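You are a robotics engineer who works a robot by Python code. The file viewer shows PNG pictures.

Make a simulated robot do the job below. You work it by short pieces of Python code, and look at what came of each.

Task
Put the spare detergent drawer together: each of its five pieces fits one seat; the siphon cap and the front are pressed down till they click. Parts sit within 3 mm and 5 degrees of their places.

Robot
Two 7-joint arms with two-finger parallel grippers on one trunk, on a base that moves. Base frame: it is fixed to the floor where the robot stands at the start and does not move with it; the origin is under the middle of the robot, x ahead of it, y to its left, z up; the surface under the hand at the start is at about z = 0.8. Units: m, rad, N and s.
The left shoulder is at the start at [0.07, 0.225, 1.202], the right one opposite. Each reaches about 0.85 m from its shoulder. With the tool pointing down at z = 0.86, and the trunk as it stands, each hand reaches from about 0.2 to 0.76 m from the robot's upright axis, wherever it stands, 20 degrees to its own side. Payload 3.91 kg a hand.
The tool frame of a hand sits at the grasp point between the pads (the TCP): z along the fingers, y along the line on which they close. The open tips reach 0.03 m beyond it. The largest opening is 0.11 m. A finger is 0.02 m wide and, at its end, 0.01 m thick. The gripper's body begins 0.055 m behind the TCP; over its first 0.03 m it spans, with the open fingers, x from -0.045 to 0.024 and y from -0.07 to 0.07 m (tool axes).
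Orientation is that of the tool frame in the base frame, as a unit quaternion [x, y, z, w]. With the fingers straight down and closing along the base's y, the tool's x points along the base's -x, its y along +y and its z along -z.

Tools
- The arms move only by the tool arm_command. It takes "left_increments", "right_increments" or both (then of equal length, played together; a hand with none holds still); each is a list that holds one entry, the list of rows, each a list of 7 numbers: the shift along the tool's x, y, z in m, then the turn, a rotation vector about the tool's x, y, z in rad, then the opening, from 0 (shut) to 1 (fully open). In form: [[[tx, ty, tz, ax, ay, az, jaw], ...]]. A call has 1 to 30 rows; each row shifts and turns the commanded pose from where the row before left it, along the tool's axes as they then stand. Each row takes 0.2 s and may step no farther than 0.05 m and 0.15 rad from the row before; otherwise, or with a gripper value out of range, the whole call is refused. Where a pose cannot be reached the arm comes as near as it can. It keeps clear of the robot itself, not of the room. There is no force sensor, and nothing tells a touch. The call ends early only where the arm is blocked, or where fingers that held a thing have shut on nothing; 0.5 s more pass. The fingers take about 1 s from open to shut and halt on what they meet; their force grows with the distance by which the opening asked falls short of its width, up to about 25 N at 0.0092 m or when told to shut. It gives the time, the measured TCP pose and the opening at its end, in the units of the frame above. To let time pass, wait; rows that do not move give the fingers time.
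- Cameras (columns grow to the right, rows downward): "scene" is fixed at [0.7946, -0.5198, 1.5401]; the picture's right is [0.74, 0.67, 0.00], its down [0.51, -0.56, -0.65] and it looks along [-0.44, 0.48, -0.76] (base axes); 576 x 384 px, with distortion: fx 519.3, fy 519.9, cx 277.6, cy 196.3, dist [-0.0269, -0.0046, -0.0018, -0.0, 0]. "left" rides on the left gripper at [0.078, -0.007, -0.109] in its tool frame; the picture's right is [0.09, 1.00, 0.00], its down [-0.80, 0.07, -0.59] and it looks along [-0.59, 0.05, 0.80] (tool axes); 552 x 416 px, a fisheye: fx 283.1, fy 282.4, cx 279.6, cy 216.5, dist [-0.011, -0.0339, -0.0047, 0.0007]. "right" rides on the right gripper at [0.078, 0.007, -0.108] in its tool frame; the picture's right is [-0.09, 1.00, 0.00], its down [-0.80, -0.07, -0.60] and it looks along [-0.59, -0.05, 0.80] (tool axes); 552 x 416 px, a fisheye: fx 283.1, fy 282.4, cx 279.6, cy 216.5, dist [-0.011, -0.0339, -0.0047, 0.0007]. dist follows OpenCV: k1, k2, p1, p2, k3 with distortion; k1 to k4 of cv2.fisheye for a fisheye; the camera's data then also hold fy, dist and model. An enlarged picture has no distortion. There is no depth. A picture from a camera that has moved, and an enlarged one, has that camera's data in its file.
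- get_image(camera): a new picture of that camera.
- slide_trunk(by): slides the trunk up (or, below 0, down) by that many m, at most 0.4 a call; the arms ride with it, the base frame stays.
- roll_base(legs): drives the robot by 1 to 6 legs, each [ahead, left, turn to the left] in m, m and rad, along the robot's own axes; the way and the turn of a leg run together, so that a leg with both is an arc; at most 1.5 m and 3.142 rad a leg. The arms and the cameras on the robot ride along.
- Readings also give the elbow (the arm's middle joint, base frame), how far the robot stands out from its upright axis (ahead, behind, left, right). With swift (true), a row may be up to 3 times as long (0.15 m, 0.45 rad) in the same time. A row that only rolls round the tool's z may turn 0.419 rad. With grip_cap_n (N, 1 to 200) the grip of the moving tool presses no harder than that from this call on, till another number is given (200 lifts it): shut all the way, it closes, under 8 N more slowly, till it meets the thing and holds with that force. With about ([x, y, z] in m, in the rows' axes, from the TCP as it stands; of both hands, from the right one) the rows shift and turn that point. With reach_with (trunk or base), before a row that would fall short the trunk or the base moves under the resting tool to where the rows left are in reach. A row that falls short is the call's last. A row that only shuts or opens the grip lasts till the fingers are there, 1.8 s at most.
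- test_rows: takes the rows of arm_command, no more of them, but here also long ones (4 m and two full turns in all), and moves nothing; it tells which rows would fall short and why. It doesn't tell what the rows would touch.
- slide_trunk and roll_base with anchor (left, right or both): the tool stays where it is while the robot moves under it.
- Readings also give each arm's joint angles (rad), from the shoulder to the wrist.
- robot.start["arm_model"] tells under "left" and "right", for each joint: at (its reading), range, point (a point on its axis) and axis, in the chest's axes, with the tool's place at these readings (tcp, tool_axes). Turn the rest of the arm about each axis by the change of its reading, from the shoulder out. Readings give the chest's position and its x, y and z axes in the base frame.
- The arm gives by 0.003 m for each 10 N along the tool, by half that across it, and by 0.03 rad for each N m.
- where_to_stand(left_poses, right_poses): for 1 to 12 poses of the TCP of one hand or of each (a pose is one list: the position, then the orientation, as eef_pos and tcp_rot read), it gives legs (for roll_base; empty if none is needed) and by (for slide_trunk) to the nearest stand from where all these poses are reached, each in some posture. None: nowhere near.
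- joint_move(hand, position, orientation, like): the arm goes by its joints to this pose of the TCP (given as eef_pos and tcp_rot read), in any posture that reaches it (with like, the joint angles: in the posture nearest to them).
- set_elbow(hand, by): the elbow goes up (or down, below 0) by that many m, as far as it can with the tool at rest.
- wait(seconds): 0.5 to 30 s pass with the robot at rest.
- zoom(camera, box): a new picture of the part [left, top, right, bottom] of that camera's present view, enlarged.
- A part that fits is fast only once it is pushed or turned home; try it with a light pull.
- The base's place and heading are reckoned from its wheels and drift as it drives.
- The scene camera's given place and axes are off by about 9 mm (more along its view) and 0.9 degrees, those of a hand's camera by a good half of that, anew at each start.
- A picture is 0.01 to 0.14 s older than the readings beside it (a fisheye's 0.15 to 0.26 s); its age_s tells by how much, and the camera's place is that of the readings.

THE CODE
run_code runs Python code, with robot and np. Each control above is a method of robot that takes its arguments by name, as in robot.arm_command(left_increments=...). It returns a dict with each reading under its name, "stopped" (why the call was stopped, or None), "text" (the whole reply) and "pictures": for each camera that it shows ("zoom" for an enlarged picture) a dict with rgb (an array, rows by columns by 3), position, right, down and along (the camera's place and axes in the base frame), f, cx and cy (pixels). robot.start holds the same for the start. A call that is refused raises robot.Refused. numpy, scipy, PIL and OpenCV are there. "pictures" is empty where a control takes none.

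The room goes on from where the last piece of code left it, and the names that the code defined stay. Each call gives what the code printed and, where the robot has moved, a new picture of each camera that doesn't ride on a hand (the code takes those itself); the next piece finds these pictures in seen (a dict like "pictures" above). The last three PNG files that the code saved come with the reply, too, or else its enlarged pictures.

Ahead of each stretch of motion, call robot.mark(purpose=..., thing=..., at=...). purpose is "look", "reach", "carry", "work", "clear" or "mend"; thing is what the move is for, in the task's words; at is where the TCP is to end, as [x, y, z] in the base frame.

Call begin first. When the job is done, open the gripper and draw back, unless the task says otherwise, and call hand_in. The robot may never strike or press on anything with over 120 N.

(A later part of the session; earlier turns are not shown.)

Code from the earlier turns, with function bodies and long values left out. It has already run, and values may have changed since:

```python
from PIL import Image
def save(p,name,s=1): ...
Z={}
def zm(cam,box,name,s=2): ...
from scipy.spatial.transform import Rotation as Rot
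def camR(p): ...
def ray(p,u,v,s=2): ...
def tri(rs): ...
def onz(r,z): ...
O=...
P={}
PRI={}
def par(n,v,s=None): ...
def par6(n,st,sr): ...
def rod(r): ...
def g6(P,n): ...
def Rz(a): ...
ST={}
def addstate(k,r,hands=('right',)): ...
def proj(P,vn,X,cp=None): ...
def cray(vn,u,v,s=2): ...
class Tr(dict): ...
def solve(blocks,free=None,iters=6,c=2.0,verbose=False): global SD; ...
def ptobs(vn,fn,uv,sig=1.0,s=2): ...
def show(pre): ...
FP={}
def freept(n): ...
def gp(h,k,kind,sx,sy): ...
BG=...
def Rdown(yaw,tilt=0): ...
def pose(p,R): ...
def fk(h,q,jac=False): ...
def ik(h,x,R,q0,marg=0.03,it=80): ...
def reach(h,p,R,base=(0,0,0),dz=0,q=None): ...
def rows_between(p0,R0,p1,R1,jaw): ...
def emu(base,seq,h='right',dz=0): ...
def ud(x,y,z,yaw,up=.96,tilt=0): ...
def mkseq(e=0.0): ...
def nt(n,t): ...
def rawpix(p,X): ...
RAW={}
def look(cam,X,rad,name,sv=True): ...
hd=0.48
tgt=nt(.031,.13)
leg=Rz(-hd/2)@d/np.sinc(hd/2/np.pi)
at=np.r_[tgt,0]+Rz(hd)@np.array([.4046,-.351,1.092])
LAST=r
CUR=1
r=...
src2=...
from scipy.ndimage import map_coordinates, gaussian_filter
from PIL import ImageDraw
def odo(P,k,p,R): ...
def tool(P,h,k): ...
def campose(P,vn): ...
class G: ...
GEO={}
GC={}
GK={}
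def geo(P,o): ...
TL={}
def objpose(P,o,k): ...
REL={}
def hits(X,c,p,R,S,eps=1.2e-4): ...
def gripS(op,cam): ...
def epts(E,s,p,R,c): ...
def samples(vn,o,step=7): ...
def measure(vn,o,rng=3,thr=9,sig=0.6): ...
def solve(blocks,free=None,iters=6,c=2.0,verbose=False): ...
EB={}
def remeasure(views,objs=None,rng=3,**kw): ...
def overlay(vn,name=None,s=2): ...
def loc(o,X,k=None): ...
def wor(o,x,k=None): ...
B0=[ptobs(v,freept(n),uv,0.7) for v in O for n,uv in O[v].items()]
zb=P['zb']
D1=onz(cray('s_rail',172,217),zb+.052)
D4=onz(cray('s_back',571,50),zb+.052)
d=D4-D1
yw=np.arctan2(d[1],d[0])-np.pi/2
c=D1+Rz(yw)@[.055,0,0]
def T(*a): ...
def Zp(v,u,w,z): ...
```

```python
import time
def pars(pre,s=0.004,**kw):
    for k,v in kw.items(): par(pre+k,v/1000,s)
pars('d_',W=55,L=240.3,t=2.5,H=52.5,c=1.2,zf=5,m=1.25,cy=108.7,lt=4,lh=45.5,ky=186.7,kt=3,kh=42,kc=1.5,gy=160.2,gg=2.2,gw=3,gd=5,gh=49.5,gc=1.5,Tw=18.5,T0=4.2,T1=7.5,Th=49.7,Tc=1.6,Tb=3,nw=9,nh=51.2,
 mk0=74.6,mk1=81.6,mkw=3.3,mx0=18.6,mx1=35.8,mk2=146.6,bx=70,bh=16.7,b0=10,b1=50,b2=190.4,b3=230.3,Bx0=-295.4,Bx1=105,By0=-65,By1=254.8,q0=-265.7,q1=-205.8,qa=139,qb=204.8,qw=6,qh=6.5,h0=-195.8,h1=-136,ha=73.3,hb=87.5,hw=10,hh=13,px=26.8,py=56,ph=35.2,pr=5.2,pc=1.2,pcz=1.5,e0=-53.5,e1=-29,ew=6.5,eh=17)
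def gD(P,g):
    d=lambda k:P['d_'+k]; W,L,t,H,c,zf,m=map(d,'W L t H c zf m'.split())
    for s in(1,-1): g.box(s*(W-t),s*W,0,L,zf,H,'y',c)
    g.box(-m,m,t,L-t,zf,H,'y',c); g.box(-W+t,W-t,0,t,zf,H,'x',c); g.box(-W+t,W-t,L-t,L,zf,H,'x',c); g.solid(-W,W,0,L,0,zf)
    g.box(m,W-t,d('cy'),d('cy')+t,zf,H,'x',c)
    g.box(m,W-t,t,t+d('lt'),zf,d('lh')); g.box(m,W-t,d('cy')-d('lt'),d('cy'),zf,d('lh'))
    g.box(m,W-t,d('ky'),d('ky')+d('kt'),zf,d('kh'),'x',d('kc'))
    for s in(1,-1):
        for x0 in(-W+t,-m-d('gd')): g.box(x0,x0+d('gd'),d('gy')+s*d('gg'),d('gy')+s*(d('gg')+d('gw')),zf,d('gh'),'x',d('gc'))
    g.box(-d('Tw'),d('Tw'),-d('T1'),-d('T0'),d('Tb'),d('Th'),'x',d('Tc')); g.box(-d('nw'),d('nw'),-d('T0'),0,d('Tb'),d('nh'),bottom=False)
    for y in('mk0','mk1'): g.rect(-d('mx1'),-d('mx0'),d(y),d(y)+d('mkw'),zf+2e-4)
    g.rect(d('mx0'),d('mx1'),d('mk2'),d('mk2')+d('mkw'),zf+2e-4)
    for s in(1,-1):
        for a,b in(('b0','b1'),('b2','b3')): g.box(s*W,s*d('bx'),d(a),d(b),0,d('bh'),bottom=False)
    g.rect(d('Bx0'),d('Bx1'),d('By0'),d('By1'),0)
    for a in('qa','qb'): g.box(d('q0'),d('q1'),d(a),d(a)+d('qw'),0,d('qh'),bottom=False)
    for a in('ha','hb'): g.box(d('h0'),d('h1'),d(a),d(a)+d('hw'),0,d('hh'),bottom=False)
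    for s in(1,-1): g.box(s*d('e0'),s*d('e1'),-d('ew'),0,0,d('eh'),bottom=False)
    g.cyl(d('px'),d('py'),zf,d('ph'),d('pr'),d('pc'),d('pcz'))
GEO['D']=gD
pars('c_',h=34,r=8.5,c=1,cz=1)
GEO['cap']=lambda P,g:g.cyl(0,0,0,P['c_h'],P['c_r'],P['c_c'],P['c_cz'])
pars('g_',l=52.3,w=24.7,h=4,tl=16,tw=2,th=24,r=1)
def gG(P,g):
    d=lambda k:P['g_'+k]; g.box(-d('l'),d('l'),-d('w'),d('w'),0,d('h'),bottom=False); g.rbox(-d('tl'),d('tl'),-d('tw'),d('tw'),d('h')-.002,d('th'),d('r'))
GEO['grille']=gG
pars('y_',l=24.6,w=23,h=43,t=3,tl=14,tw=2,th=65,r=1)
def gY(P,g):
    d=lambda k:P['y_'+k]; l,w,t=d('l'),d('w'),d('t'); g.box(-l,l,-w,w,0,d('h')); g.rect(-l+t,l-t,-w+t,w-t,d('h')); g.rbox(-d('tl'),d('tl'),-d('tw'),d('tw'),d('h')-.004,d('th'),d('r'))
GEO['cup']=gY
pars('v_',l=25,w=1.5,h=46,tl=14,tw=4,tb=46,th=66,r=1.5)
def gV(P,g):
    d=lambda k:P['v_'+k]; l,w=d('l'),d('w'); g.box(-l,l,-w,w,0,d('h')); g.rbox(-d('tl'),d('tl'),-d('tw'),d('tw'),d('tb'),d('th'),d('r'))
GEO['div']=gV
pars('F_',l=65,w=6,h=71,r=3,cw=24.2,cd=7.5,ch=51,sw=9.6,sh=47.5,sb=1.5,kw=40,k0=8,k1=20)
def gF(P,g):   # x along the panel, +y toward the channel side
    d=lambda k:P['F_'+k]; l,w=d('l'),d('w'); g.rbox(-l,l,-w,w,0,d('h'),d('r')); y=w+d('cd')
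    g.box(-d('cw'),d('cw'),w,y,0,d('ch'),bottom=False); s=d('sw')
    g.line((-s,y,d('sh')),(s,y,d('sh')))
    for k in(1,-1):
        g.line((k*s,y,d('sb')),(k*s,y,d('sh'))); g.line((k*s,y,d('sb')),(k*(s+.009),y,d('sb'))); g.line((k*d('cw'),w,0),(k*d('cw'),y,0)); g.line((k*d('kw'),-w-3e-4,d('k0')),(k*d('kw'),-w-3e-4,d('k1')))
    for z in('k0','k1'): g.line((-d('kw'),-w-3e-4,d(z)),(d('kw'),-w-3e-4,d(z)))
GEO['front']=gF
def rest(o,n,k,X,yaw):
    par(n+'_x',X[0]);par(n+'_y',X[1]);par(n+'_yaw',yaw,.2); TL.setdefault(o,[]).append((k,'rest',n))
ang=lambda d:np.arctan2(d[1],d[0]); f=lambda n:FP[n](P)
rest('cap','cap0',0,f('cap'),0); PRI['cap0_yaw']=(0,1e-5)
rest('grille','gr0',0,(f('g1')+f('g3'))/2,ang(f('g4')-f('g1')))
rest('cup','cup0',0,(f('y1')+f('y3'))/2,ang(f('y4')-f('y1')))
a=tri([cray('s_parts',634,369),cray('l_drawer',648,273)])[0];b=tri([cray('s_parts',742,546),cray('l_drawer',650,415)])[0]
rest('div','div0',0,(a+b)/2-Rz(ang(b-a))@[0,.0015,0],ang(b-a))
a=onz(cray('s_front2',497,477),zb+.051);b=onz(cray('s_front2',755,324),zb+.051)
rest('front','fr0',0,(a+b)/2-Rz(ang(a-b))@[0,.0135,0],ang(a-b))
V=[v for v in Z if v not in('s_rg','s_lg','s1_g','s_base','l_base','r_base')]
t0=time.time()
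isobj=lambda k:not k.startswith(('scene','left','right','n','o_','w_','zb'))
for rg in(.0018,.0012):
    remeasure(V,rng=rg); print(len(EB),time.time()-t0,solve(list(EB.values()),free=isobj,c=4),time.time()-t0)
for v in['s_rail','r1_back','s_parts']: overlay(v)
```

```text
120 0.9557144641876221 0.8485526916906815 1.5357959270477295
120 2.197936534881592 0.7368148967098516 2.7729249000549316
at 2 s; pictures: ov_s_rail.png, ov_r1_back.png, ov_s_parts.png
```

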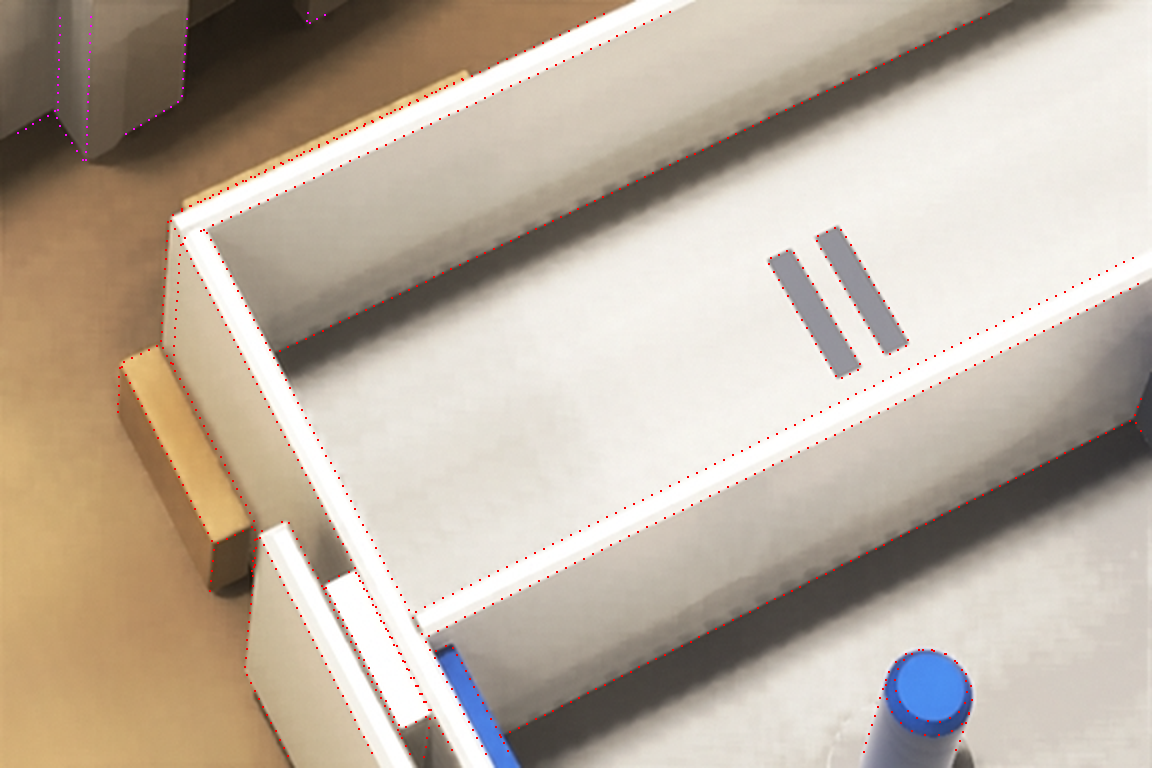

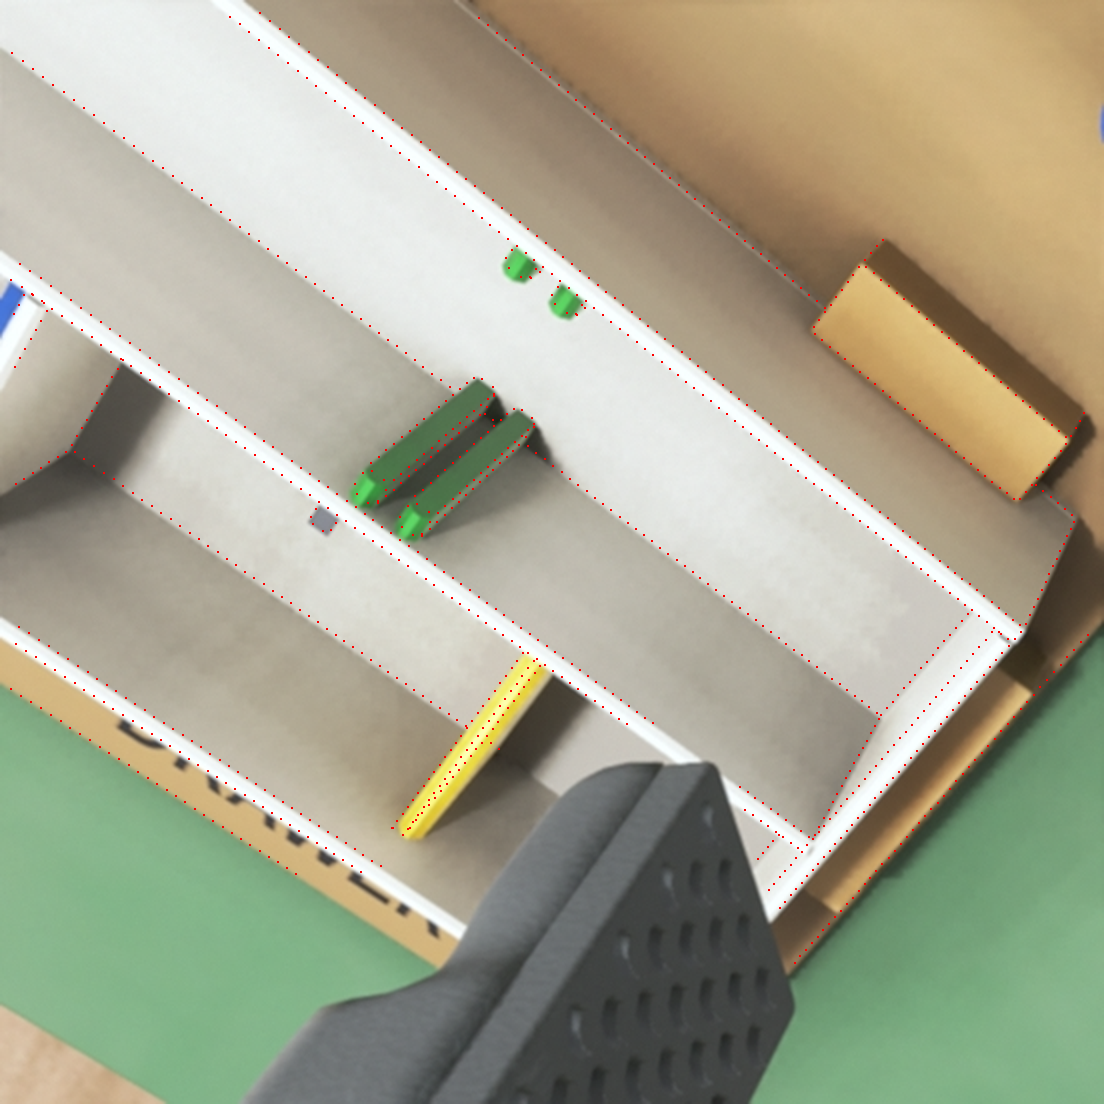

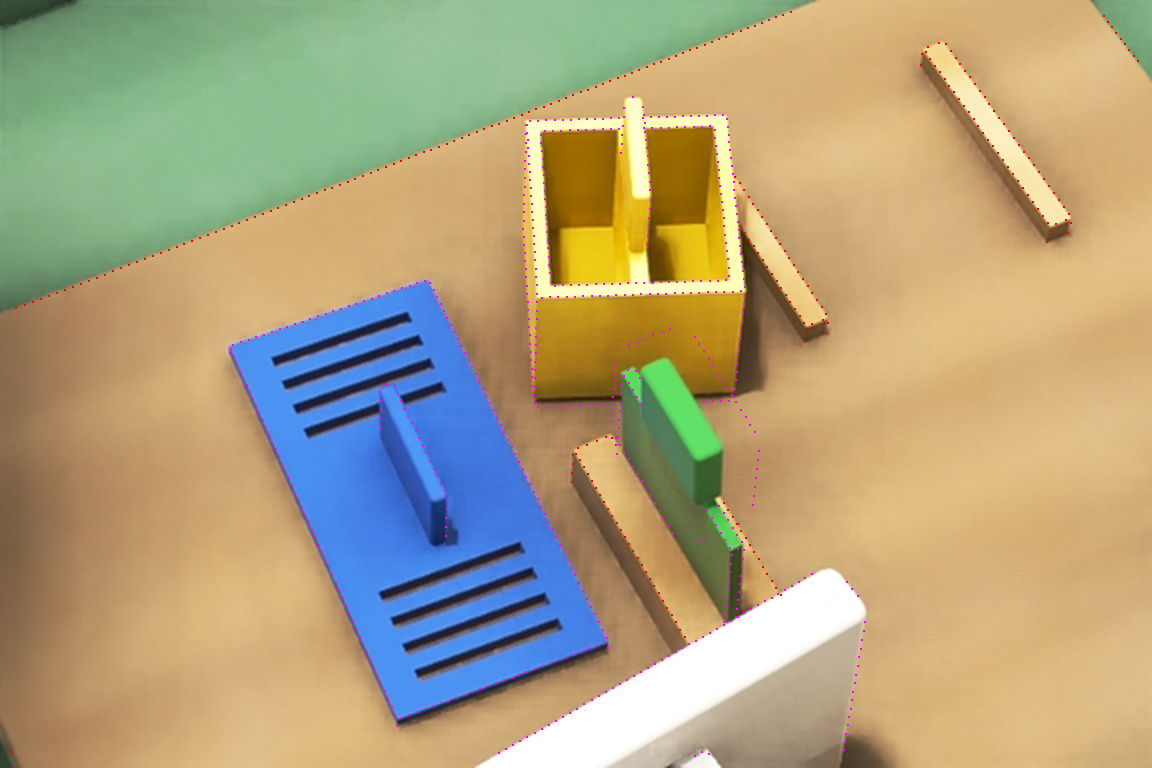

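```python
from scipy.spatial import cKDTree
src2=src2.replace("    if ok.sum()<3: return None\n","""    if 'kd' in v:
        dd,_=v['kd'].query(uv+off[:,None]*n); ok&=dd>np.abs(off)-0.15
    if ok.sum()<3: return None
""").replace("        for o in objs or GEO:\n","""        qs=[samples(vn,o,1.2) for o in GEO]; qs=[q[2] for q in qs if q is not None]
        if qs: Z[vn]['kd']=cKDTree(np.concatenate(qs))
        for o in objs or GEO:
""").replace("1,200)","1,600)").replace("GEO={};GC={};GK={}","").replace("TL={}","").replace("REL={}","").replace("EB={}","")
exec(src2)
pars('v_',.002,l=25,w=1.5,h=46,tl=14,tw=4,tb=46,th=66); pars('v_',.0003,r=1.5);pars('y_',.0003,r=1);pars('g_',.0003,r=1);pars('F_',.0005,r=3)
pars('d_',.001,t=2.4,m=1.2,kt=2.6); pars('d_',.003,ky=186.7,kh=42.5)
def full(rgs=(.001,),views=None,c=2,**kw):
    for rg in rgs:
        remeasure(V if views is None else views,rng=rg); e=solve(list(EB.values())+BG,c=c,**kw)
    return e
print(full((.0015,.0012,.001,.001,.0008,.0008)))
for s in ['scene','left','right','o_','w_','zb','D_','d_','c_','cap','g_','y_','v_','F_','fw','fz','fy','n']: show(s)
for v in['s_front2','r1_back','l_drawer']: overlay(v)
```

```text
0.354664398240022
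scene_tx -11.4±1.1; scene_rx -19.9±1.1; scene_ty 5.4±1.4; scene_ry 17.7±1.4; scene_tz -3.9±1.5; scene_rz -8.2±1.5
left_tx 1.2±0.2; left_rx 0.2±1.5; left_ty -1.1±1.0; left_ry -10.7±1.2; left_tz -2.4±1.3; left_rz 1.0±1.1
right_tx 1.9±0.1; right_rx 5.6±1.3; right_ty 5.7±1.0; right_ry 2.3±1.1; right_tz 0.1±1.3; right_rz -1.4±1.1
o_x -2.6±0.5; o_y 0.9±1.2; o_yaw -1.7±1.8
w_x 0.8±0.8; w_y -0.4±1.2
zb 810.2±1.8
D_x 654.7±0.8; D_y -312.3±0.6; D_yaw -376.7±1.8
d_W 55.2±0.1; d_L 240.3±0.3; d_t 3.2±0.0; d_H 51.1±0.1; d_c 2.1±0.0; d_zf 4.3±0.0; d_m 1.5±0.0; d_cy 108.6±0.1; d_lt 3.9±0.0; d_lh 45.1±0.1; d_ky 186.2±0.2; d_kt 1.5±0.1; d_kh 43.1±0.1; d_kc 1.7±0.1; d_gy 160.2±0.2; d_gg 1.8±0.0; d_gw 3.6±0.0; d_gd 5.0±0.0; d_gh 48.3±0.1; d_gc 1.5±4.0; d_Tw 18.0±0.1; d_T0 3.9±0.0; d_T1 7.6±0.0; d_Th 48.5±0.1; d_Tc 1.6±4.0; d_Tb 6.5±0.2; d_nw 9.1±0.1; d_nh 50.2±0.1; d_mk0 74.7±0.1; d_mk1 81.5±0.1; d_mkw 3.5±0.0; d_mx0 18.6±0.1; d_mx1 35.6±0.1; d_mk2 146.3±0.2; d_bx 69.9±0.1; d_bh 15.6±0.1; d_b0 9.9±0.1; d_b1 49.9±0.1; d_b2 190.5±0.2; d_b3 230.4±0.3; d_Bx0 -294.7±0.4; d_Bx1 104.7±0.1; d_By0 -64.6±0.1; d_By1 254.9±0.3; d_q0 -265.1±0.3; d_q1 -205.2±0.2; d_qa 139.2±0.2; d_qb 205.3±0.2; d_qw 5.9±0.0; d_qh 6.9±0.1; d_h0 -195.0±0.2; d_h1 -135.3±0.2; d_ha 73.2±0.1; d_hb 87.3±0.1; d_hw 9.7±0.0; d_hh 13.9±0.1; d_px 26.8±0.0; d_py 56.1±0.1; d_ph 34.3±0.1; d_pr 4.9±0.0; d_pc 1.1±0.0; d_pcz 1.8±0.1; d_e0 -54.9±0.1; d_e1 -30.1±0.1; d_ew 5.9±0.0; d_eh 15.9±0.1
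c_h 31.6±0.1; c_r 8.5±0.0; c_c -0.0±0.0; c_cz 0.0±0.1
cap0_x 619.7±0.6; cap0_y -71.1±0.5; cap0_yaw 0.0±0.0
g_l 52.3±0.1; g_w 24.8±0.0; g_h 4.2±0.0; g_tl 16.0±0.1; g_tw 1.6±0.1; g_th 24.5±0.1; g_r 0.7±0.3
y_l 24.8±0.0; y_w 23.1±0.0; y_h 42.2±0.1; y_t 3.1±0.0; y_tl 14.0±0.0; y_tw 2.0±0.0; y_th 64.1±0.1; y_r 1.1±0.1
v_l 24.9±0.0; v_w 1.5±0.0; v_h 46.2±0.1; v_tl 13.9±0.1; v_tw 3.5±0.1; v_tb 46.0±0.1; v_th 63.6±0.2; v_r 1.6±0.3
F_l 63.8±0.1; F_w 6.7±0.0; F_h 71.1±0.1; F_r 2.0±0.1; F_cw 24.0±0.0; F_cd 7.8±0.1; F_ch 55.1±0.1; F_sw 9.5±0.0; F_sh 55.2±0.2; F_sb 1.9±0.2; F_kw 40.1±0.1; F_k0 9.1±0.1; F_k1 26.4±0.1
fw 9.5±0.1
fz 32.0±1.7
fy 56.1±0.1
nl0_tx -0.1±0.4; nl0_rx -0.7±1.1; nl0_ty -0.0±0.4; nl0_ry -0.5±1.2; nl0_tz 0.6±0.3; nl0_rz -1.1±1.2; nr0_tx 0.1±0.4; nr0_rx 0.3±0.9; nr0_ty 0.0±0.4; nr0_ry -1.9±1.0; nr0_tz -0.1±0.3; nr0_rz 0.6±1.2; nl1_tx 0.0±0.0; nl1_rx 0.0±0.0; nl1_ty 0.0±0.0; nl1_ry 0.0±0.0; nl1_tz 0.0±0.0; nl1_rz 0.0±0.0; nr1_tx 0.0±0.4; nr1_rx -1.6±1.0; nr1_ty 0.0±0.4; nr1_ry 2.8±1.0; nr1_tz -0.5±0.3; nr1_rz 0.3±1.4
at 2 s; pictures: ov_s_front2.png, ov_r1_back.png, ov_l_drawer.png
```

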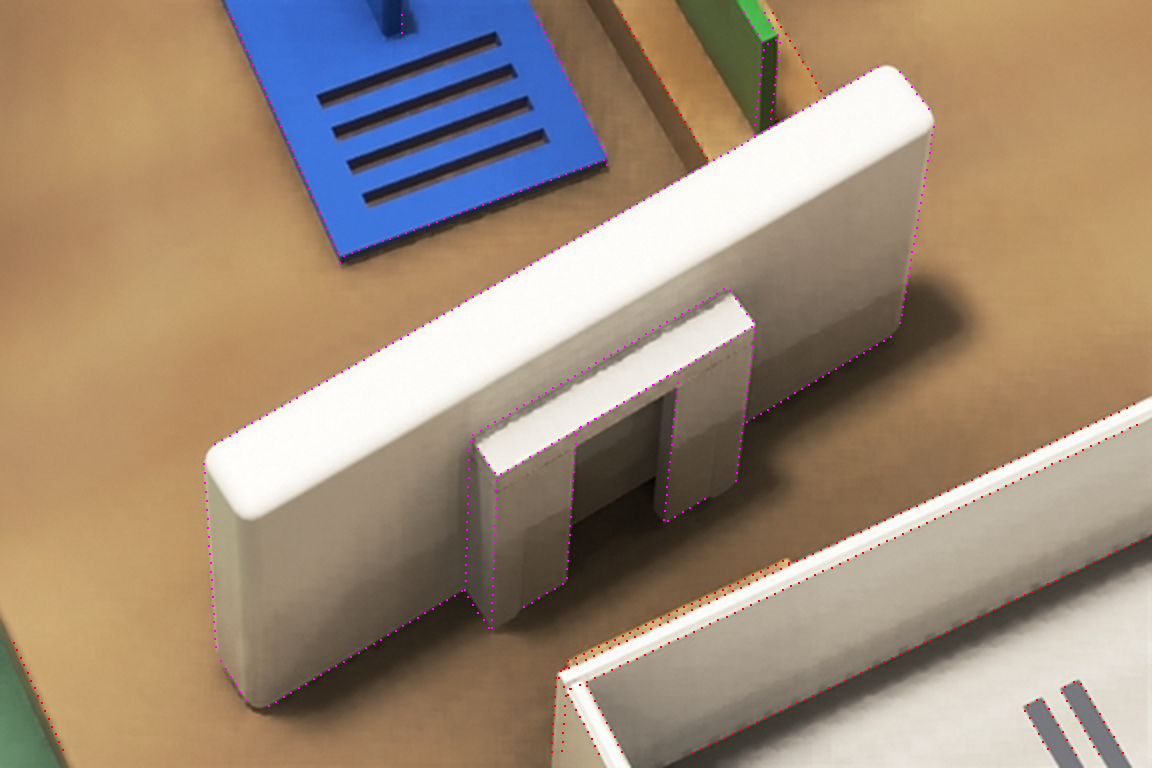

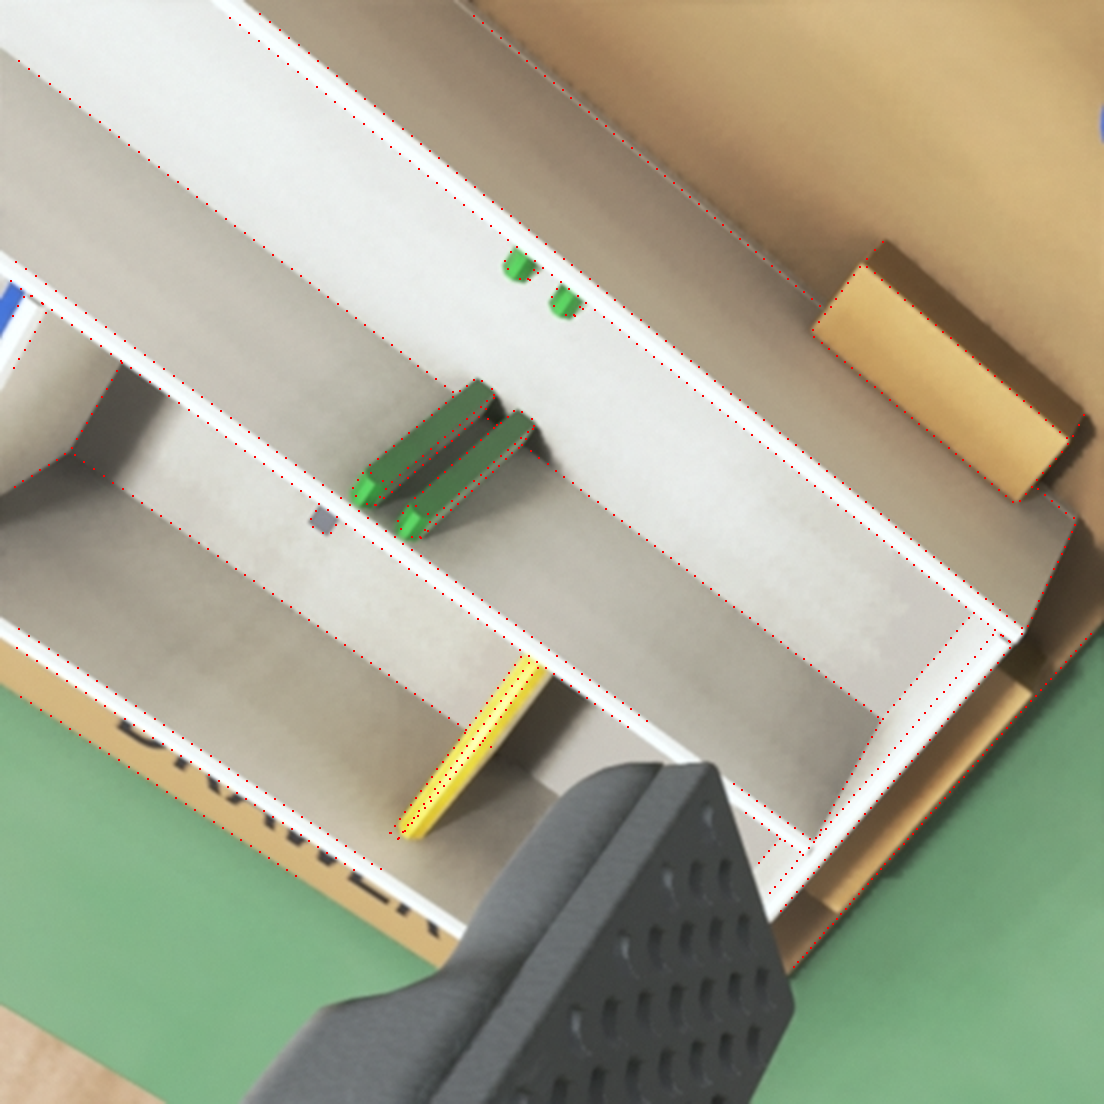

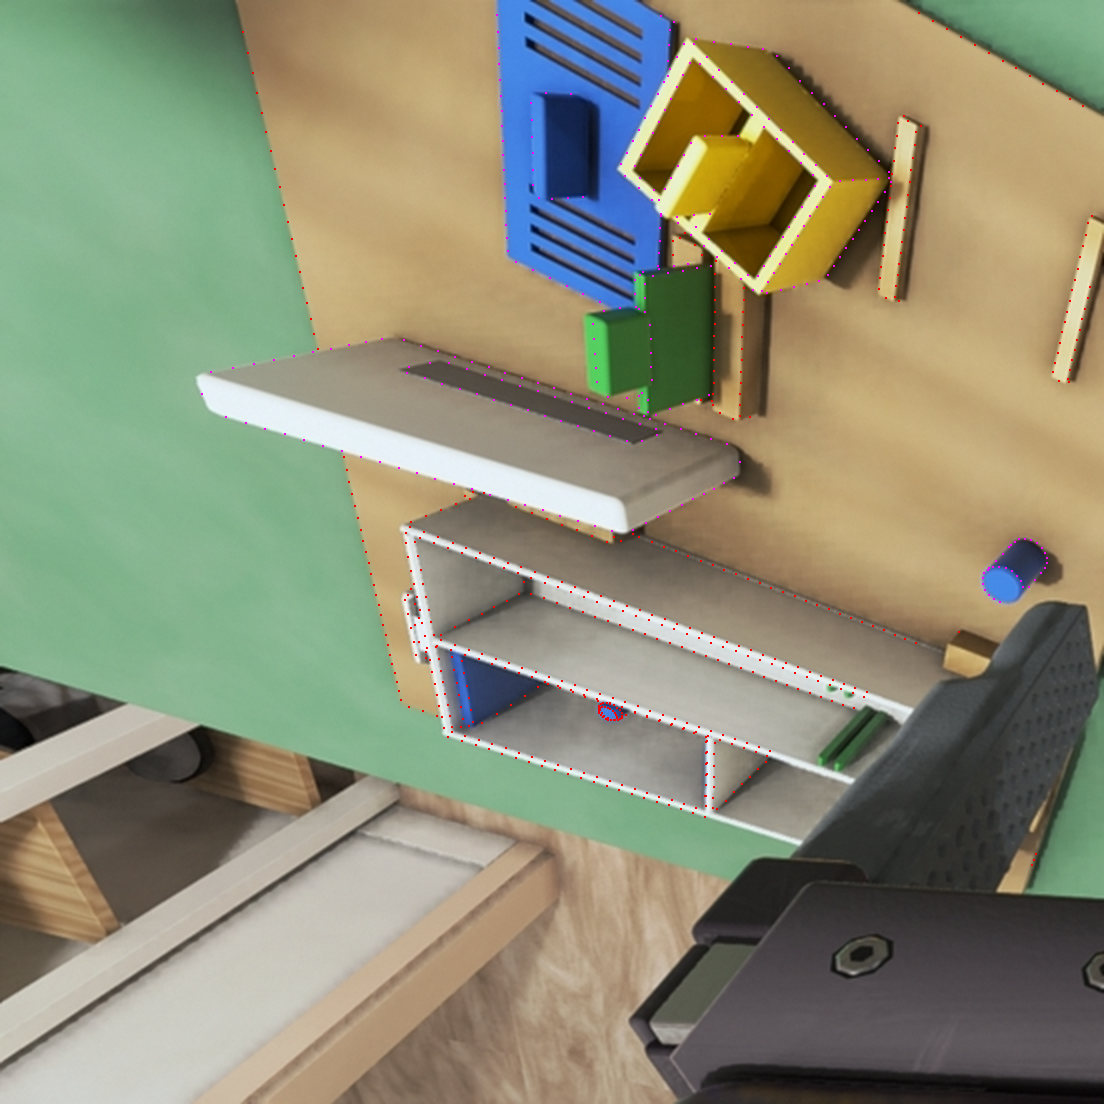

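```python
pars('c_',.00005,c=1,cz=1.5);pars('c_',.002,h=33);pars('d_',.0002,kt=3.2);pars('d_',.002,ky=186.6,kh=42);pars('v_',.0005,th=66,tw=4);pars('F_',.0005,sh=51);pars('d_',.0002,gc=2,Tc=2);pars('g_',.0002,tw=2)
print(full((.001,.0008,.0008))); show('c_');show('d_k');show('v_');show('F_s')
from scipy.spatial.transform import Slerp
from scipy.ndimage import gaussian_filter1d
def meas(r=None):
    r=r or LAST; return np.array(r['right_eef_pos']),Rot.from_quat(r['right_tcp_rot']).as_matrix()
CMD=list(meas())+[1.0]
def plan(wps,v=0.04,w=0.12,blend=0.015,acc=3):
    # wps: list of (p,R,jaw); corners are rounded, speed ramps up and down
    W=[tuple(CMD)]+[(np.array(p,float),R,j) for p,R,j in wps]; pts=[];us=[]
    for i in range(len(W)-1):
        Ls=max(np.linalg.norm(W[i+1][0]-W[i][0]),np.linalg.norm(Rot.from_matrix(W[i][1].T@W[i+1][1]).as_rotvec())*v/w,5e-4)
        n=int(np.ceil(Ls/2.5e-4)); us+=list(i+np.arange(n)/n)
    us=np.array(us+[len(W)-1.]); K=np.arange(len(W))
    X=np.stack([np.interp(us,K,[x[0][a] for x in W]) for a in range(3)]+[us],1)
    if len(W)>2 and blend:
        m=len(X)-1; Xp=np.r_[2*X[0]-X[m:0:-1],X,2*X[-1]-X[-2::-1]]; X=gaussian_filter1d(Xp,min(blend/2/2.5e-4,m/5),axis=0)[m:2*m+1]
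    Lt=len(X)*2.5e-4; n=1
    while True:
        sp=np.minimum(np.minimum(np.arange(1,n+1),np.arange(n,0,-1))/acc,1)
        if sp.sum()*v>=Lt: break
        n+=1
    s=np.cumsum(sp)/sp.sum()*(len(X)-1); Xs=np.stack([np.interp(s,np.arange(len(X)),X[:,a]) for a in range(4)],1); Xs[-1]=np.r_[W[-1][0],len(W)-1]
    sl=Slerp(K,Rot.from_matrix([x[1] for x in W])); u=np.clip(Xs[:,3],0,len(W)-1)
    return [(x[:3],sl(t).as_matrix(),float(np.interp(t,K,[y[2] for y in W]))) for x,t in zip(Xs,u)]
def torows(path):
    rows=[];p0,R0=CMD[:2]
    for p,R,j in path: rows.append(rows_between(p0,R0,p,R,j)); p0,R0=p,R
    return rows
def run(path,test=True,**kw):
    global LAST,CUR
    rows=torows(path)
    if test:
        t=robot.test_rows(right_increments=[rows])['text']
        if 'every row' not in t: print('NOT MOVED',t); return None
    r=robot.arm_command(right_increments=[rows],**kw); LAST=r; CMD[:]=path[-1]; CUR+=1; addstate(CUR,r); p,R=meas(); HIST[CUR]=(r,list(CMD))
    print('st',CUR,'rows',len(rows),'t',r['t'],'stop',r['stopped'],'pos',p,'err mm',np.round((p-CMD[0])*1000,1),'rot mrad',np.round(Rot.from_matrix(R@CMD[1].T).as_rotvec()*1000,1),'open',r['right_opening'],'q',r['right_joint angles'],r['robot x, y, heading'],r['chest position'])
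    return r
HIST={}
def go(wps,v=0.04,w=0.12,blend=0.015,acc=3,**kw): return run(plan(wps,v,w,blend,acc),**kw)
Y=P['D_yaw']
c=wor('cap',[0,0,P['c_h']]); tgt=c+[0,0,.032+.03]
robot.mark(purpose='reach',thing='siphon cap',at=list(map(float,c+[0,0,.014])))
r=go([(tgt+[0,0,.03],Rdown(Y),.38),(tgt,Rdown(Y),.38)],blend=.03)
if r:
    for n,X,rad,sv in [('cap',c-[0,0,.01],.035,0),('all',c+[0.02,-.02,0],.1,1),('back',wor('D',[0,.17,.03]),.08,0),('rails',wor('D',[-.21,.15,.0]),.07,0)]:
        look('right',X,rad,'r2_'+n,sv); V.append('r2_'+n)
    look('scene',meas()[0]+[0,0,.01],.06,'s2_g'); V.append('s2_g')
```

```text
0.35592290655667014
c_h 33.1±0.1; c_r 8.5±0.0; c_c 1.0±0.0; c_cz 1.5±0.0
d_ky 186.3±0.2; d_kt 4.0±0.1; d_kh 43.0±0.1; d_kc 1.5±4.0
v_l 24.9±0.0; v_w 1.5±0.0; v_h 46.2±0.1; v_tl 13.4±0.1; v_tw 3.9±0.1; v_tb 46.9±0.1; v_th 66.5±0.1; v_r 1.3±0.3
F_sw 9.5±0.0; F_sh 49.8±0.2; F_sb 1.9±0.2
st 2 rows 10 t 5.5 stop None pos [ 0.618  -0.0712  0.9062] err mm [-1.7 -0.   0.8] rot mrad [0.7 3.9 0.3] open 0.0415 q [-0.538, 1.979, 0.201, 1.963, -1.096, 0.185, 3.011] [0.0808, 0.1083, 0.471] [0.0848, 0.1097, 1.2005]
at 5 s; pictures: scene, r2_all.png, s2_g.png
```

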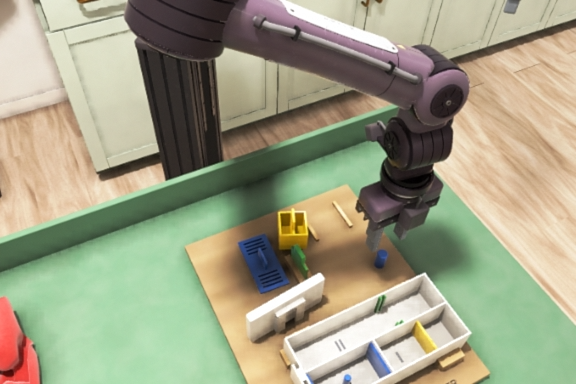

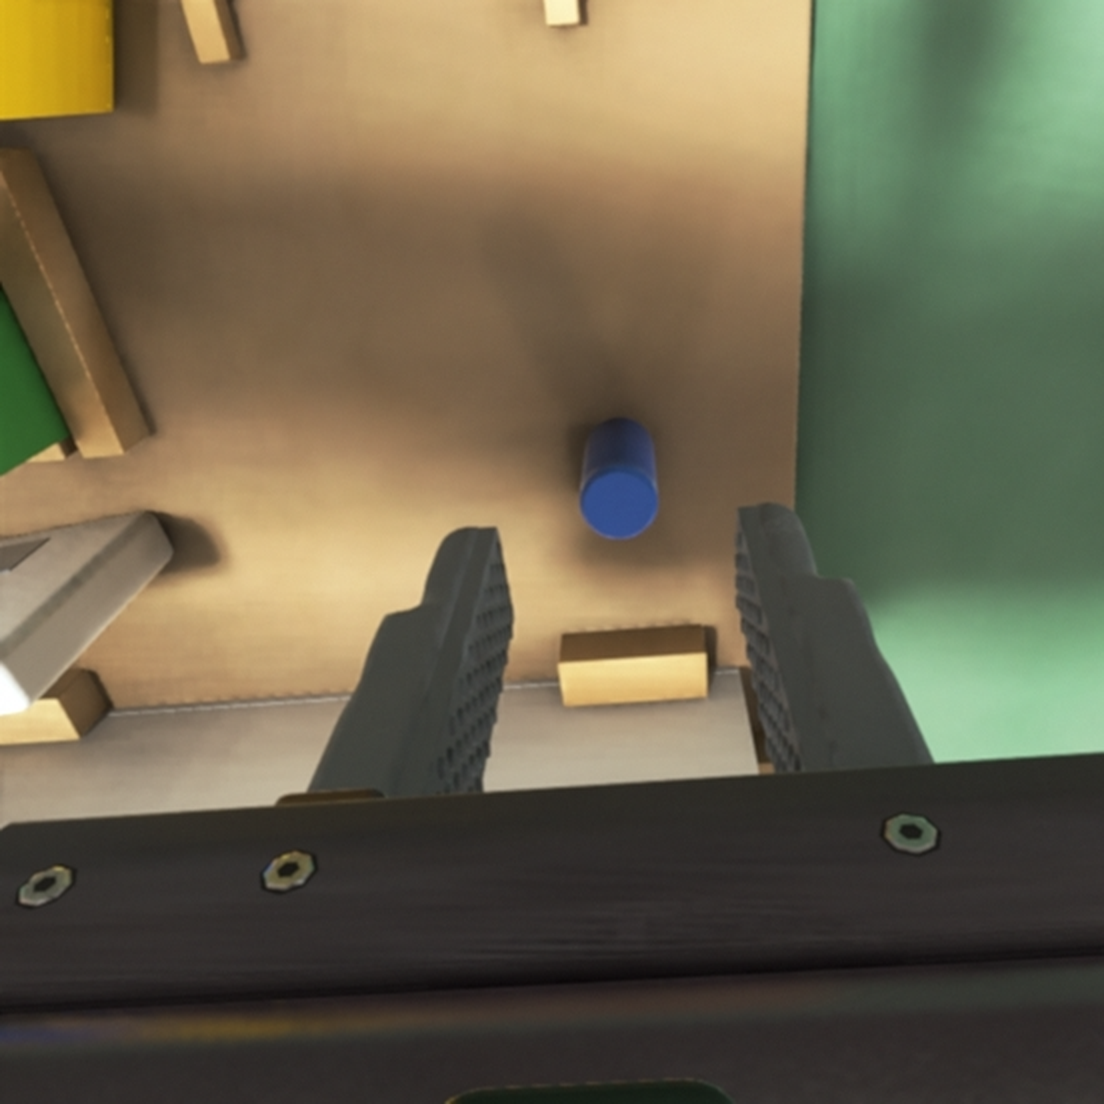

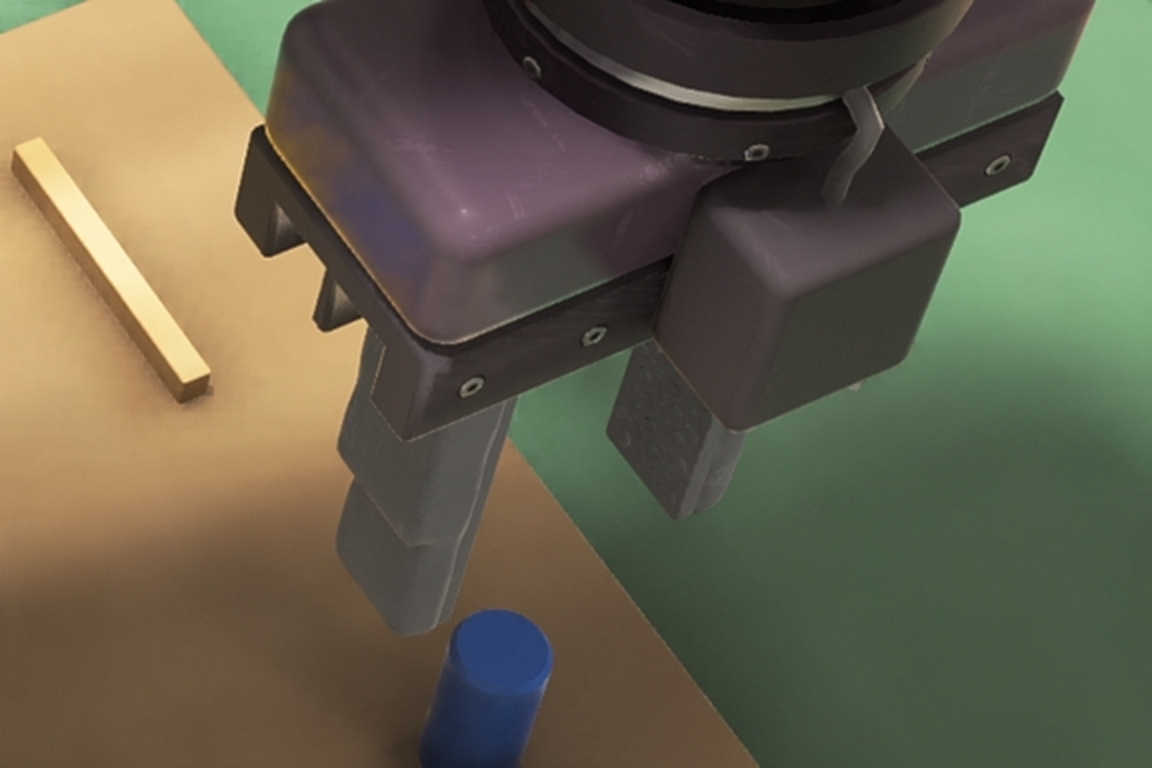

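```python
BG+=[ptobs('s2_g',gp('right',2,*a),uv,1.0) for a,uv in [(('tip',1,1),(607,436)),(('tip',-1,1),(676,521)),(('2',-1,-1),(471,387)),(('1',-1,-1),(594,336)),(('2',-1,1),(998,165))]]
BG+=[ptobs('r2_all',gp('right',2,*a),uv,0.8) for a,uv in [(('tip',1,-1),(497,528)),(('tip',-1,-1),(514,621)),(('tip',1,1),(739,507)),(('tip',-1,1),(736,602))]]
def lock(k,views,extra=(),rgs=(.003,.002,.0012)):
    pre=('nr%d_'%k,)+tuple(extra); old={n:PRI[n] for n in PRI if n.startswith(pre[0])}
    for n in old: PRI[n]=(0,old[n][1]*5)
    for rg in rgs:
        remeasure(views,rng=rg); e=solve([b for (v,o),b in EB.items() if v in views],free=lambda n:n.startswith(pre),c=4 if rg>.0015 else 2)
    print('lock',e); show(pre); PRI.update(old)
vs=[v for v in V if Z[v]['st']==2]; lock(2,vs)
solve(list(EB.values())+BG); print(full((.001,.0008)))
for s in ['scene','right','o_','w_','zb','D_','cap','fw','fz','fy','nr']: show(s)
for b in BG[-9:]: print(b.info,b(P))
overlay('r2_all'); save(Z['s1_g'],'s1_g.png',2)
```

```text
lock 0.5194924969588518
nr2_tx -1.2±0.0; nr2_rx 0.7±0.4; nr2_ty 0.5±0.0; nr2_ry -2.2±0.5; nr2_tz -1.2±0.0; nr2_rz 2.3±0.2
0.3702168995176273
scene_tx -11.7±0.9; scene_rx -20.5±1.0; scene_ty 5.5±1.3; scene_ry 18.4±1.2; scene_tz -4.1±1.5; scene_rz -7.5±1.3
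right_tx 1.8±0.1; right_rx 5.3±1.1; right_ty 5.5±1.0; right_ry 2.0±1.0; right_tz 0.5±1.3; right_rz -1.6±1.0
o_x -2.0±0.5; o_y 1.1±1.0; o_yaw -2.7±1.5
w_x 0.4±0.8; w_y -0.8±1.0
zb 810.4±1.7
D_x 655.1±0.5; D_y -312.9±0.4; D_yaw -377.6±1.5
cap0_x 620.4±0.4; cap0_y -71.7±0.3; cap0_yaw 0.0±0.0
fw 9.5±0.1
fz 31.8±1.7
fy 56.0±0.1
nr0_tx 0.1±0.4; nr0_rx 0.7±0.8; nr0_ty 0.1±0.4; nr0_ry -2.3±0.9; nr0_tz 0.2±0.3; nr0_rz 0.9±1.2; nr1_tx 0.6±0.3; nr1_rx -2.0±0.9; nr1_ty -0.2±0.3; nr1_ry 2.8±0.9; nr1_tz -0.2±0.2; nr1_rz -0.6±1.0; nr2_tx -0.5±0.3; nr2_rx 0.6±0.9; nr2_ty 0.2±0.3; nr2_ry -2.4±0.9; nr2_tz -0.8±0.3; nr2_rz 1.3±1.0
('s2_g', 'right tip 1 1') [-2.8711  1.4652]
('s2_g', 'right tip -1 1') [-3.6844  2.2776]
('s2_g', 'right 2 -1 -1') [-2.605   3.6534]
('s2_g', 'right 1 -1 -1') [-3.2378  3.4087]
('s2_g', 'right 2 -1 1') [-4.3026  3.9203]
('r2_all', 'right tip 1 -1') [-4.5671 -5.496 ]
('r2_all', 'right tip -1 -1') [-4.3667 -7.4057]
('r2_all', 'right tip 1 1') [-5.3212 -4.4017]
('r2_all', 'right tip -1 1') [-2.6836 -5.9765]
at 5 s; pictures: ov_r2_all.png, s1_g.png
```

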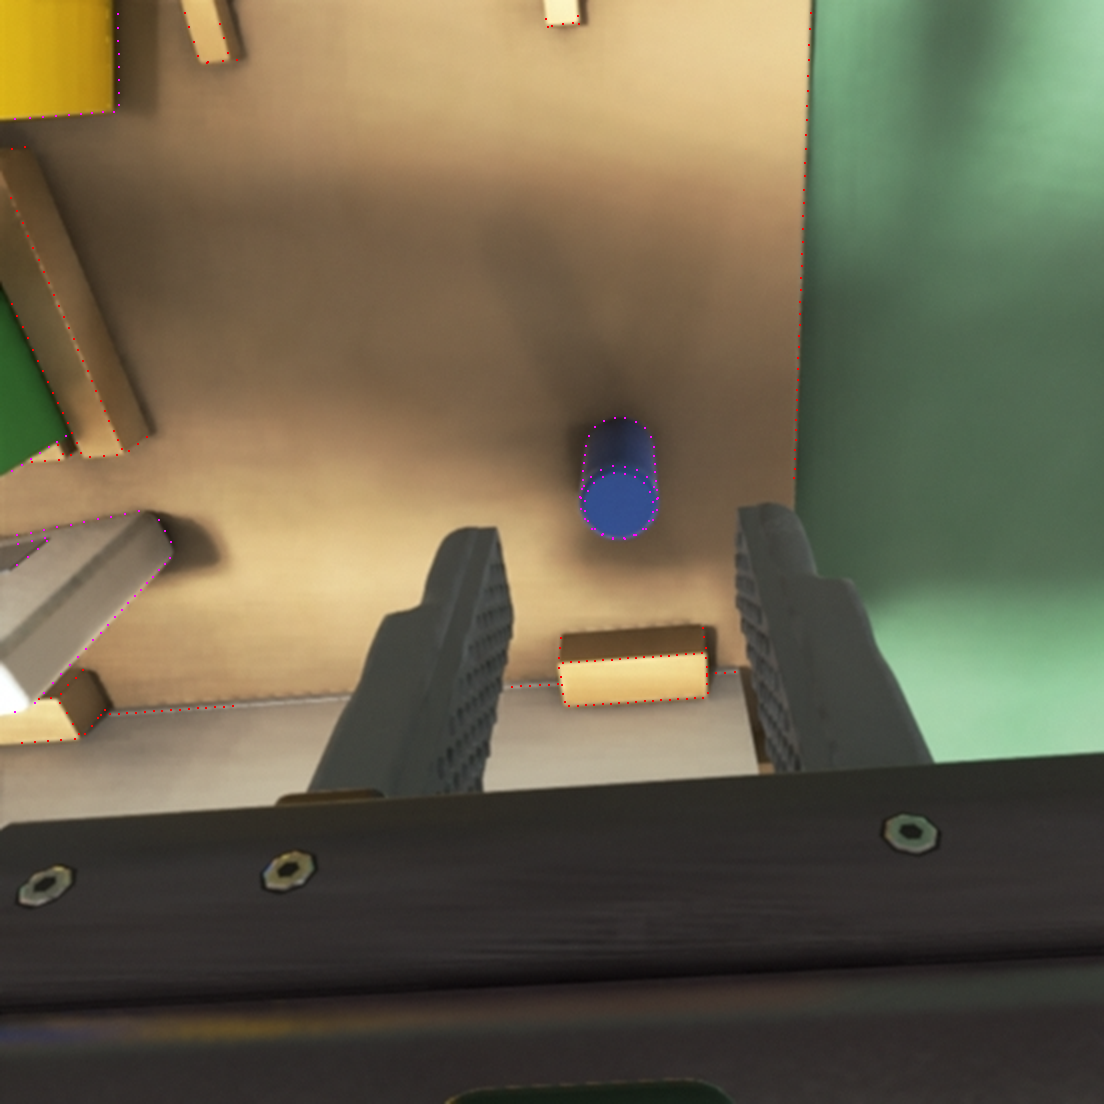

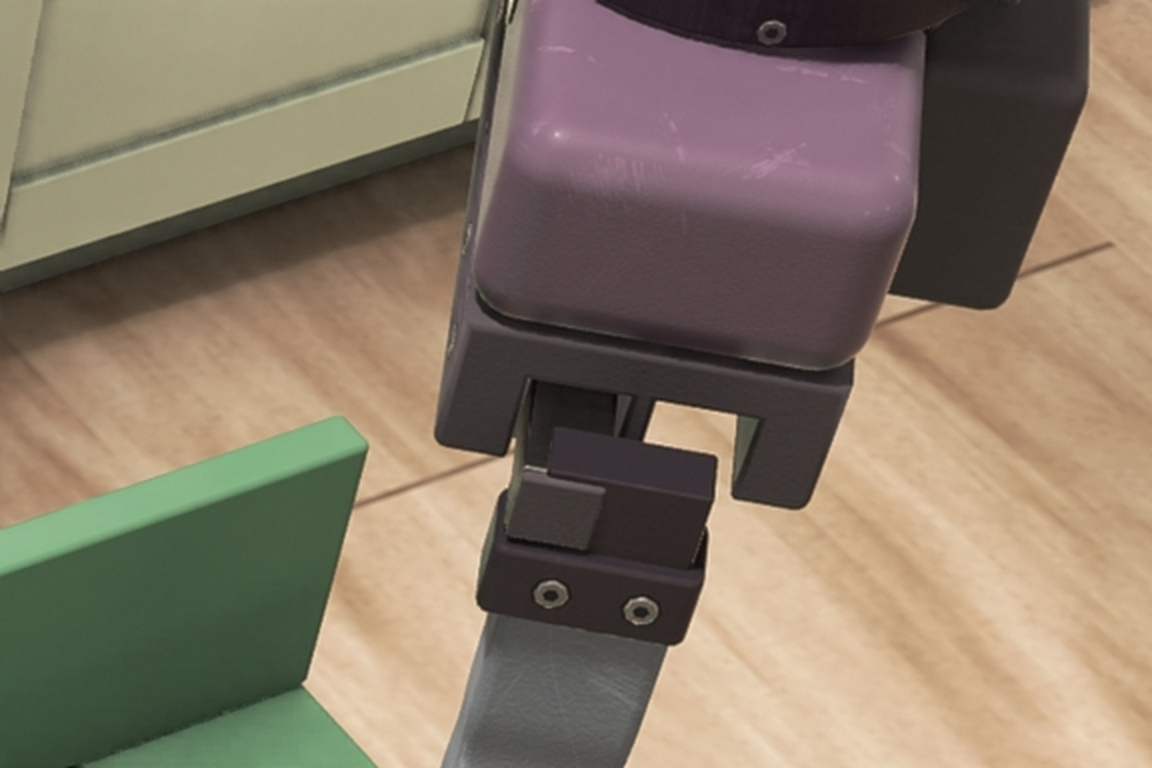

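```python
g=robot.get_image(camera='right'); print(g['text'],g.keys())
for vn in ['r_parts','r_front','r1_all','r1_rail','r2_cap','r2_all','r2_back','r2_rails']:
    v=Z[vn]; p,R,_=ST[v['st']]['right']; print(vn,v['position'],(v['position']-p)@R*1000,Rot.from_matrix(R.T@camR(v)).as_rotvec())
for v in [RAW[('right',2)],g['pictures']['right']]: print(v['position'],(v['position']-p)@R*1000,Rot.from_matrix(R.T@camR(v)).as_rotvec())
print(LAST['text'],LAST['pictures'].keys())
```

```text
taken dict_keys(['stopped', 'text', 'taken', 'pictures'])
r_parts [ 0.3226 -0.3465  1.199 ] [  78.9142    5.2    -107.0424] [-0.4816 -0.5255  1.5972]
r_front [ 0.3226 -0.3465  1.199 ] [  78.9142    5.2    -107.0424] [-0.4816 -0.5255  1.5972]
r1_all [ 0.5238 -0.0498  1.1991] [  78.938     6.6555 -107.568 ] [-0.4818 -0.5271  1.5955]
r1_rail [ 0.5238 -0.0498  1.1991] [  78.938     6.6555 -107.568 ] [-0.4818 -0.5271  1.5955]
r2_cap [ 0.5486 -0.0363  1.0153] [  77.7978    6.8695 -108.8002] [-0.4792 -0.5263  1.5968]
r2_all [ 0.5486 -0.0363  1.0153] [  77.7978    6.8695 -108.8002] [-0.4792 -0.5263  1.5968]
r2_back [ 0.5486 -0.0363  1.0153] [  77.7978    6.8695 -108.8002] [-0.4792 -0.5263  1.5968]
r2_rails [ 0.5486 -0.0363  1.0153] [  77.7978    6.8695 -108.8002] [-0.4792 -0.5263  1.5968]
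[ 0.5486 -0.0363  1.0153] [  77.7978    6.8695 -108.8002] [-0.4792 -0.5263  1.5968]
[ 0.5486 -0.0363  1.0153] [  77.7978    6.8695 -108.8002] [-0.4792 -0.5263  1.5968]
t: 5.5
left_eef_pos: [0.517, 0.4339, 1.0719]
left_tcp_rot: [-0.235, 0.972, 0.001, -0.001]
left_opening: 0.1099
left_joint angles: [2.108, 0.302, -1.951, 1.4, -1.463, 0.536, 2.599]
left_elbow: [0.2342, 0.522, 1.345]
right_eef_pos: [0.618, -0.0712, 0.9062]
right_tcp_rot: [0.187, 0.982, 0.0, -0.002]
right_opening: 0.0415
right_joint angles: [-0.538, 1.979, 0.201, 1.963, -1.096, 0.185, 3.011]
right_elbow: [0.4403, -0.2675, 1.2968]
right joints allow a turn about the tool's z of: [0.0, -6.283]
trunk travel left (down, up): [-0.697, 0.243]
robot x, y, heading: [0.0808, 0.1083, 0.471]
stands out: [0.588, 0.265, 0.371, 0.578]
chest position: [0.0848, 0.1097, 1.2005]
chest axes: [[0.8891, 0.4577, -0.004], [-0.4577, 0.8891, 0.0015], [0.0042, 0.0005, 1.0]] dict_keys([])
at 5 s; pictures: none, as the robot has not moved
```

```python
MNT={'right':(np.array([.0783,.0067,-.1079]),rod([-.4809,-.5263,1.5965]))}
p,R,_=ST[0]['left']; MNT['left']=(np.array([.0783,-.007,-.109]),R.T@camR(Z['l_parts']))
def fromcam(h,k):
    v=RAW[(h,k)]; m,Rm=MNT[h]; R=camR(v)@Rm.T; return v['position']-R@m,R
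for h,k in[('left',0),('right',0),('right',1),('right',2)]: ST[k][h]=(*fromcam(h,k),ST[k][h][2])
for n in PRI:
    if n[0]=='n' and '_t' in n: PRI[n]=(0,.0006)
    if n[0]=='n' and '_r' in n: PRI[n]=(0,.002)
def addstate(k,r):
    RAW[('right',k)]=robot.get_image(camera='right')['pictures']['right']
    ST[k]={'right':(*fromcam('right',k),r['right_opening'])}; par6('nr%d'%k,.0006,.002)
PRI['fz']=(.030,.0015)
solve(list(EB.values())+BG,c=4); print(full((.001,.0008)))
for s in ['scene','right','o_','w_','zb','D_','cap','fw','fz','fy','nr']: show(s)
for b in BG[-9:]: print(b.info,b(P))
print(tool(P,'right',2)[0],CMD[0],wor('cap',[0,0,P['c_h']]))
```

```text
0.3649262667200409
scene_tx -12.9±1.1; scene_rx -18.9±1.1; scene_ty 7.0±1.2; scene_ry 18.5±1.4; scene_tz -4.8±1.4; scene_rz -8.1±1.5
right_tx 0.4±0.1; right_rx 5.7±1.1; right_ty 5.3±0.7; right_ry 3.6±1.1; right_tz 0.2±1.0; right_rz -0.9±1.1
o_x -1.4±0.7; o_y 0.7±1.2; o_yaw -3.3±1.9
w_x 1.7±0.9; w_y 0.0±1.1
zb 810.3±1.3
D_x 654.7±0.7; D_y -313.8±0.6; D_yaw -377.2±1.8
cap0_x 619.9±0.5; cap0_y -72.5±0.5; cap0_yaw 0.0±0.0
fw 9.5±0.1
fz 31.0±1.2
fy 55.9±0.1
nr0_tx 0.0±0.5; nr0_rx -0.0±1.0; nr0_ty 0.6±0.5; nr0_ry -1.4±1.0; nr0_tz 0.2±0.4; nr0_rz 1.4±1.4; nr1_tx 0.2±0.4; nr1_rx -2.2±1.1; nr1_ty -0.1±0.4; nr1_ry 2.7±1.0; nr1_tz 0.0±0.3; nr1_rz -0.7±1.4; nr2_tx -0.1±0.4; nr2_rx 0.4±1.0; nr2_ty 0.2±0.4; nr2_ry -1.6±1.1; nr2_tz -0.7±0.4; nr2_rz 1.3±1.4
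('s2_g', 'right tip 1 1') [ 1.9425 -0.4189]
('s2_g', 'right tip -1 1') [1.3754 0.6955]
('s2_g', 'right 2 -1 -1') [0.9278 0.5747]
('s2_g', 'right 1 -1 -1') [0.932  0.2283]
('s2_g', 'right 2 -1 1') [2.0375 0.3758]
('r2_all', 'right tip 1 -1') [-0.3434 -0.8353]
('r2_all', 'right tip -1 -1') [-0.3637 -2.5093]
('r2_all', 'right tip 1 1') [-1.2668  0.2891]
('r2_all', 'right tip -1 1') [ 1.0429 -1.0826]
[ 0.6182 -0.0711  0.9063] [ 0.6197 -0.0712  0.9054] [ 0.6199 -0.0726  0.8436]
at 5 s; pictures: none, as the robot has not moved
```

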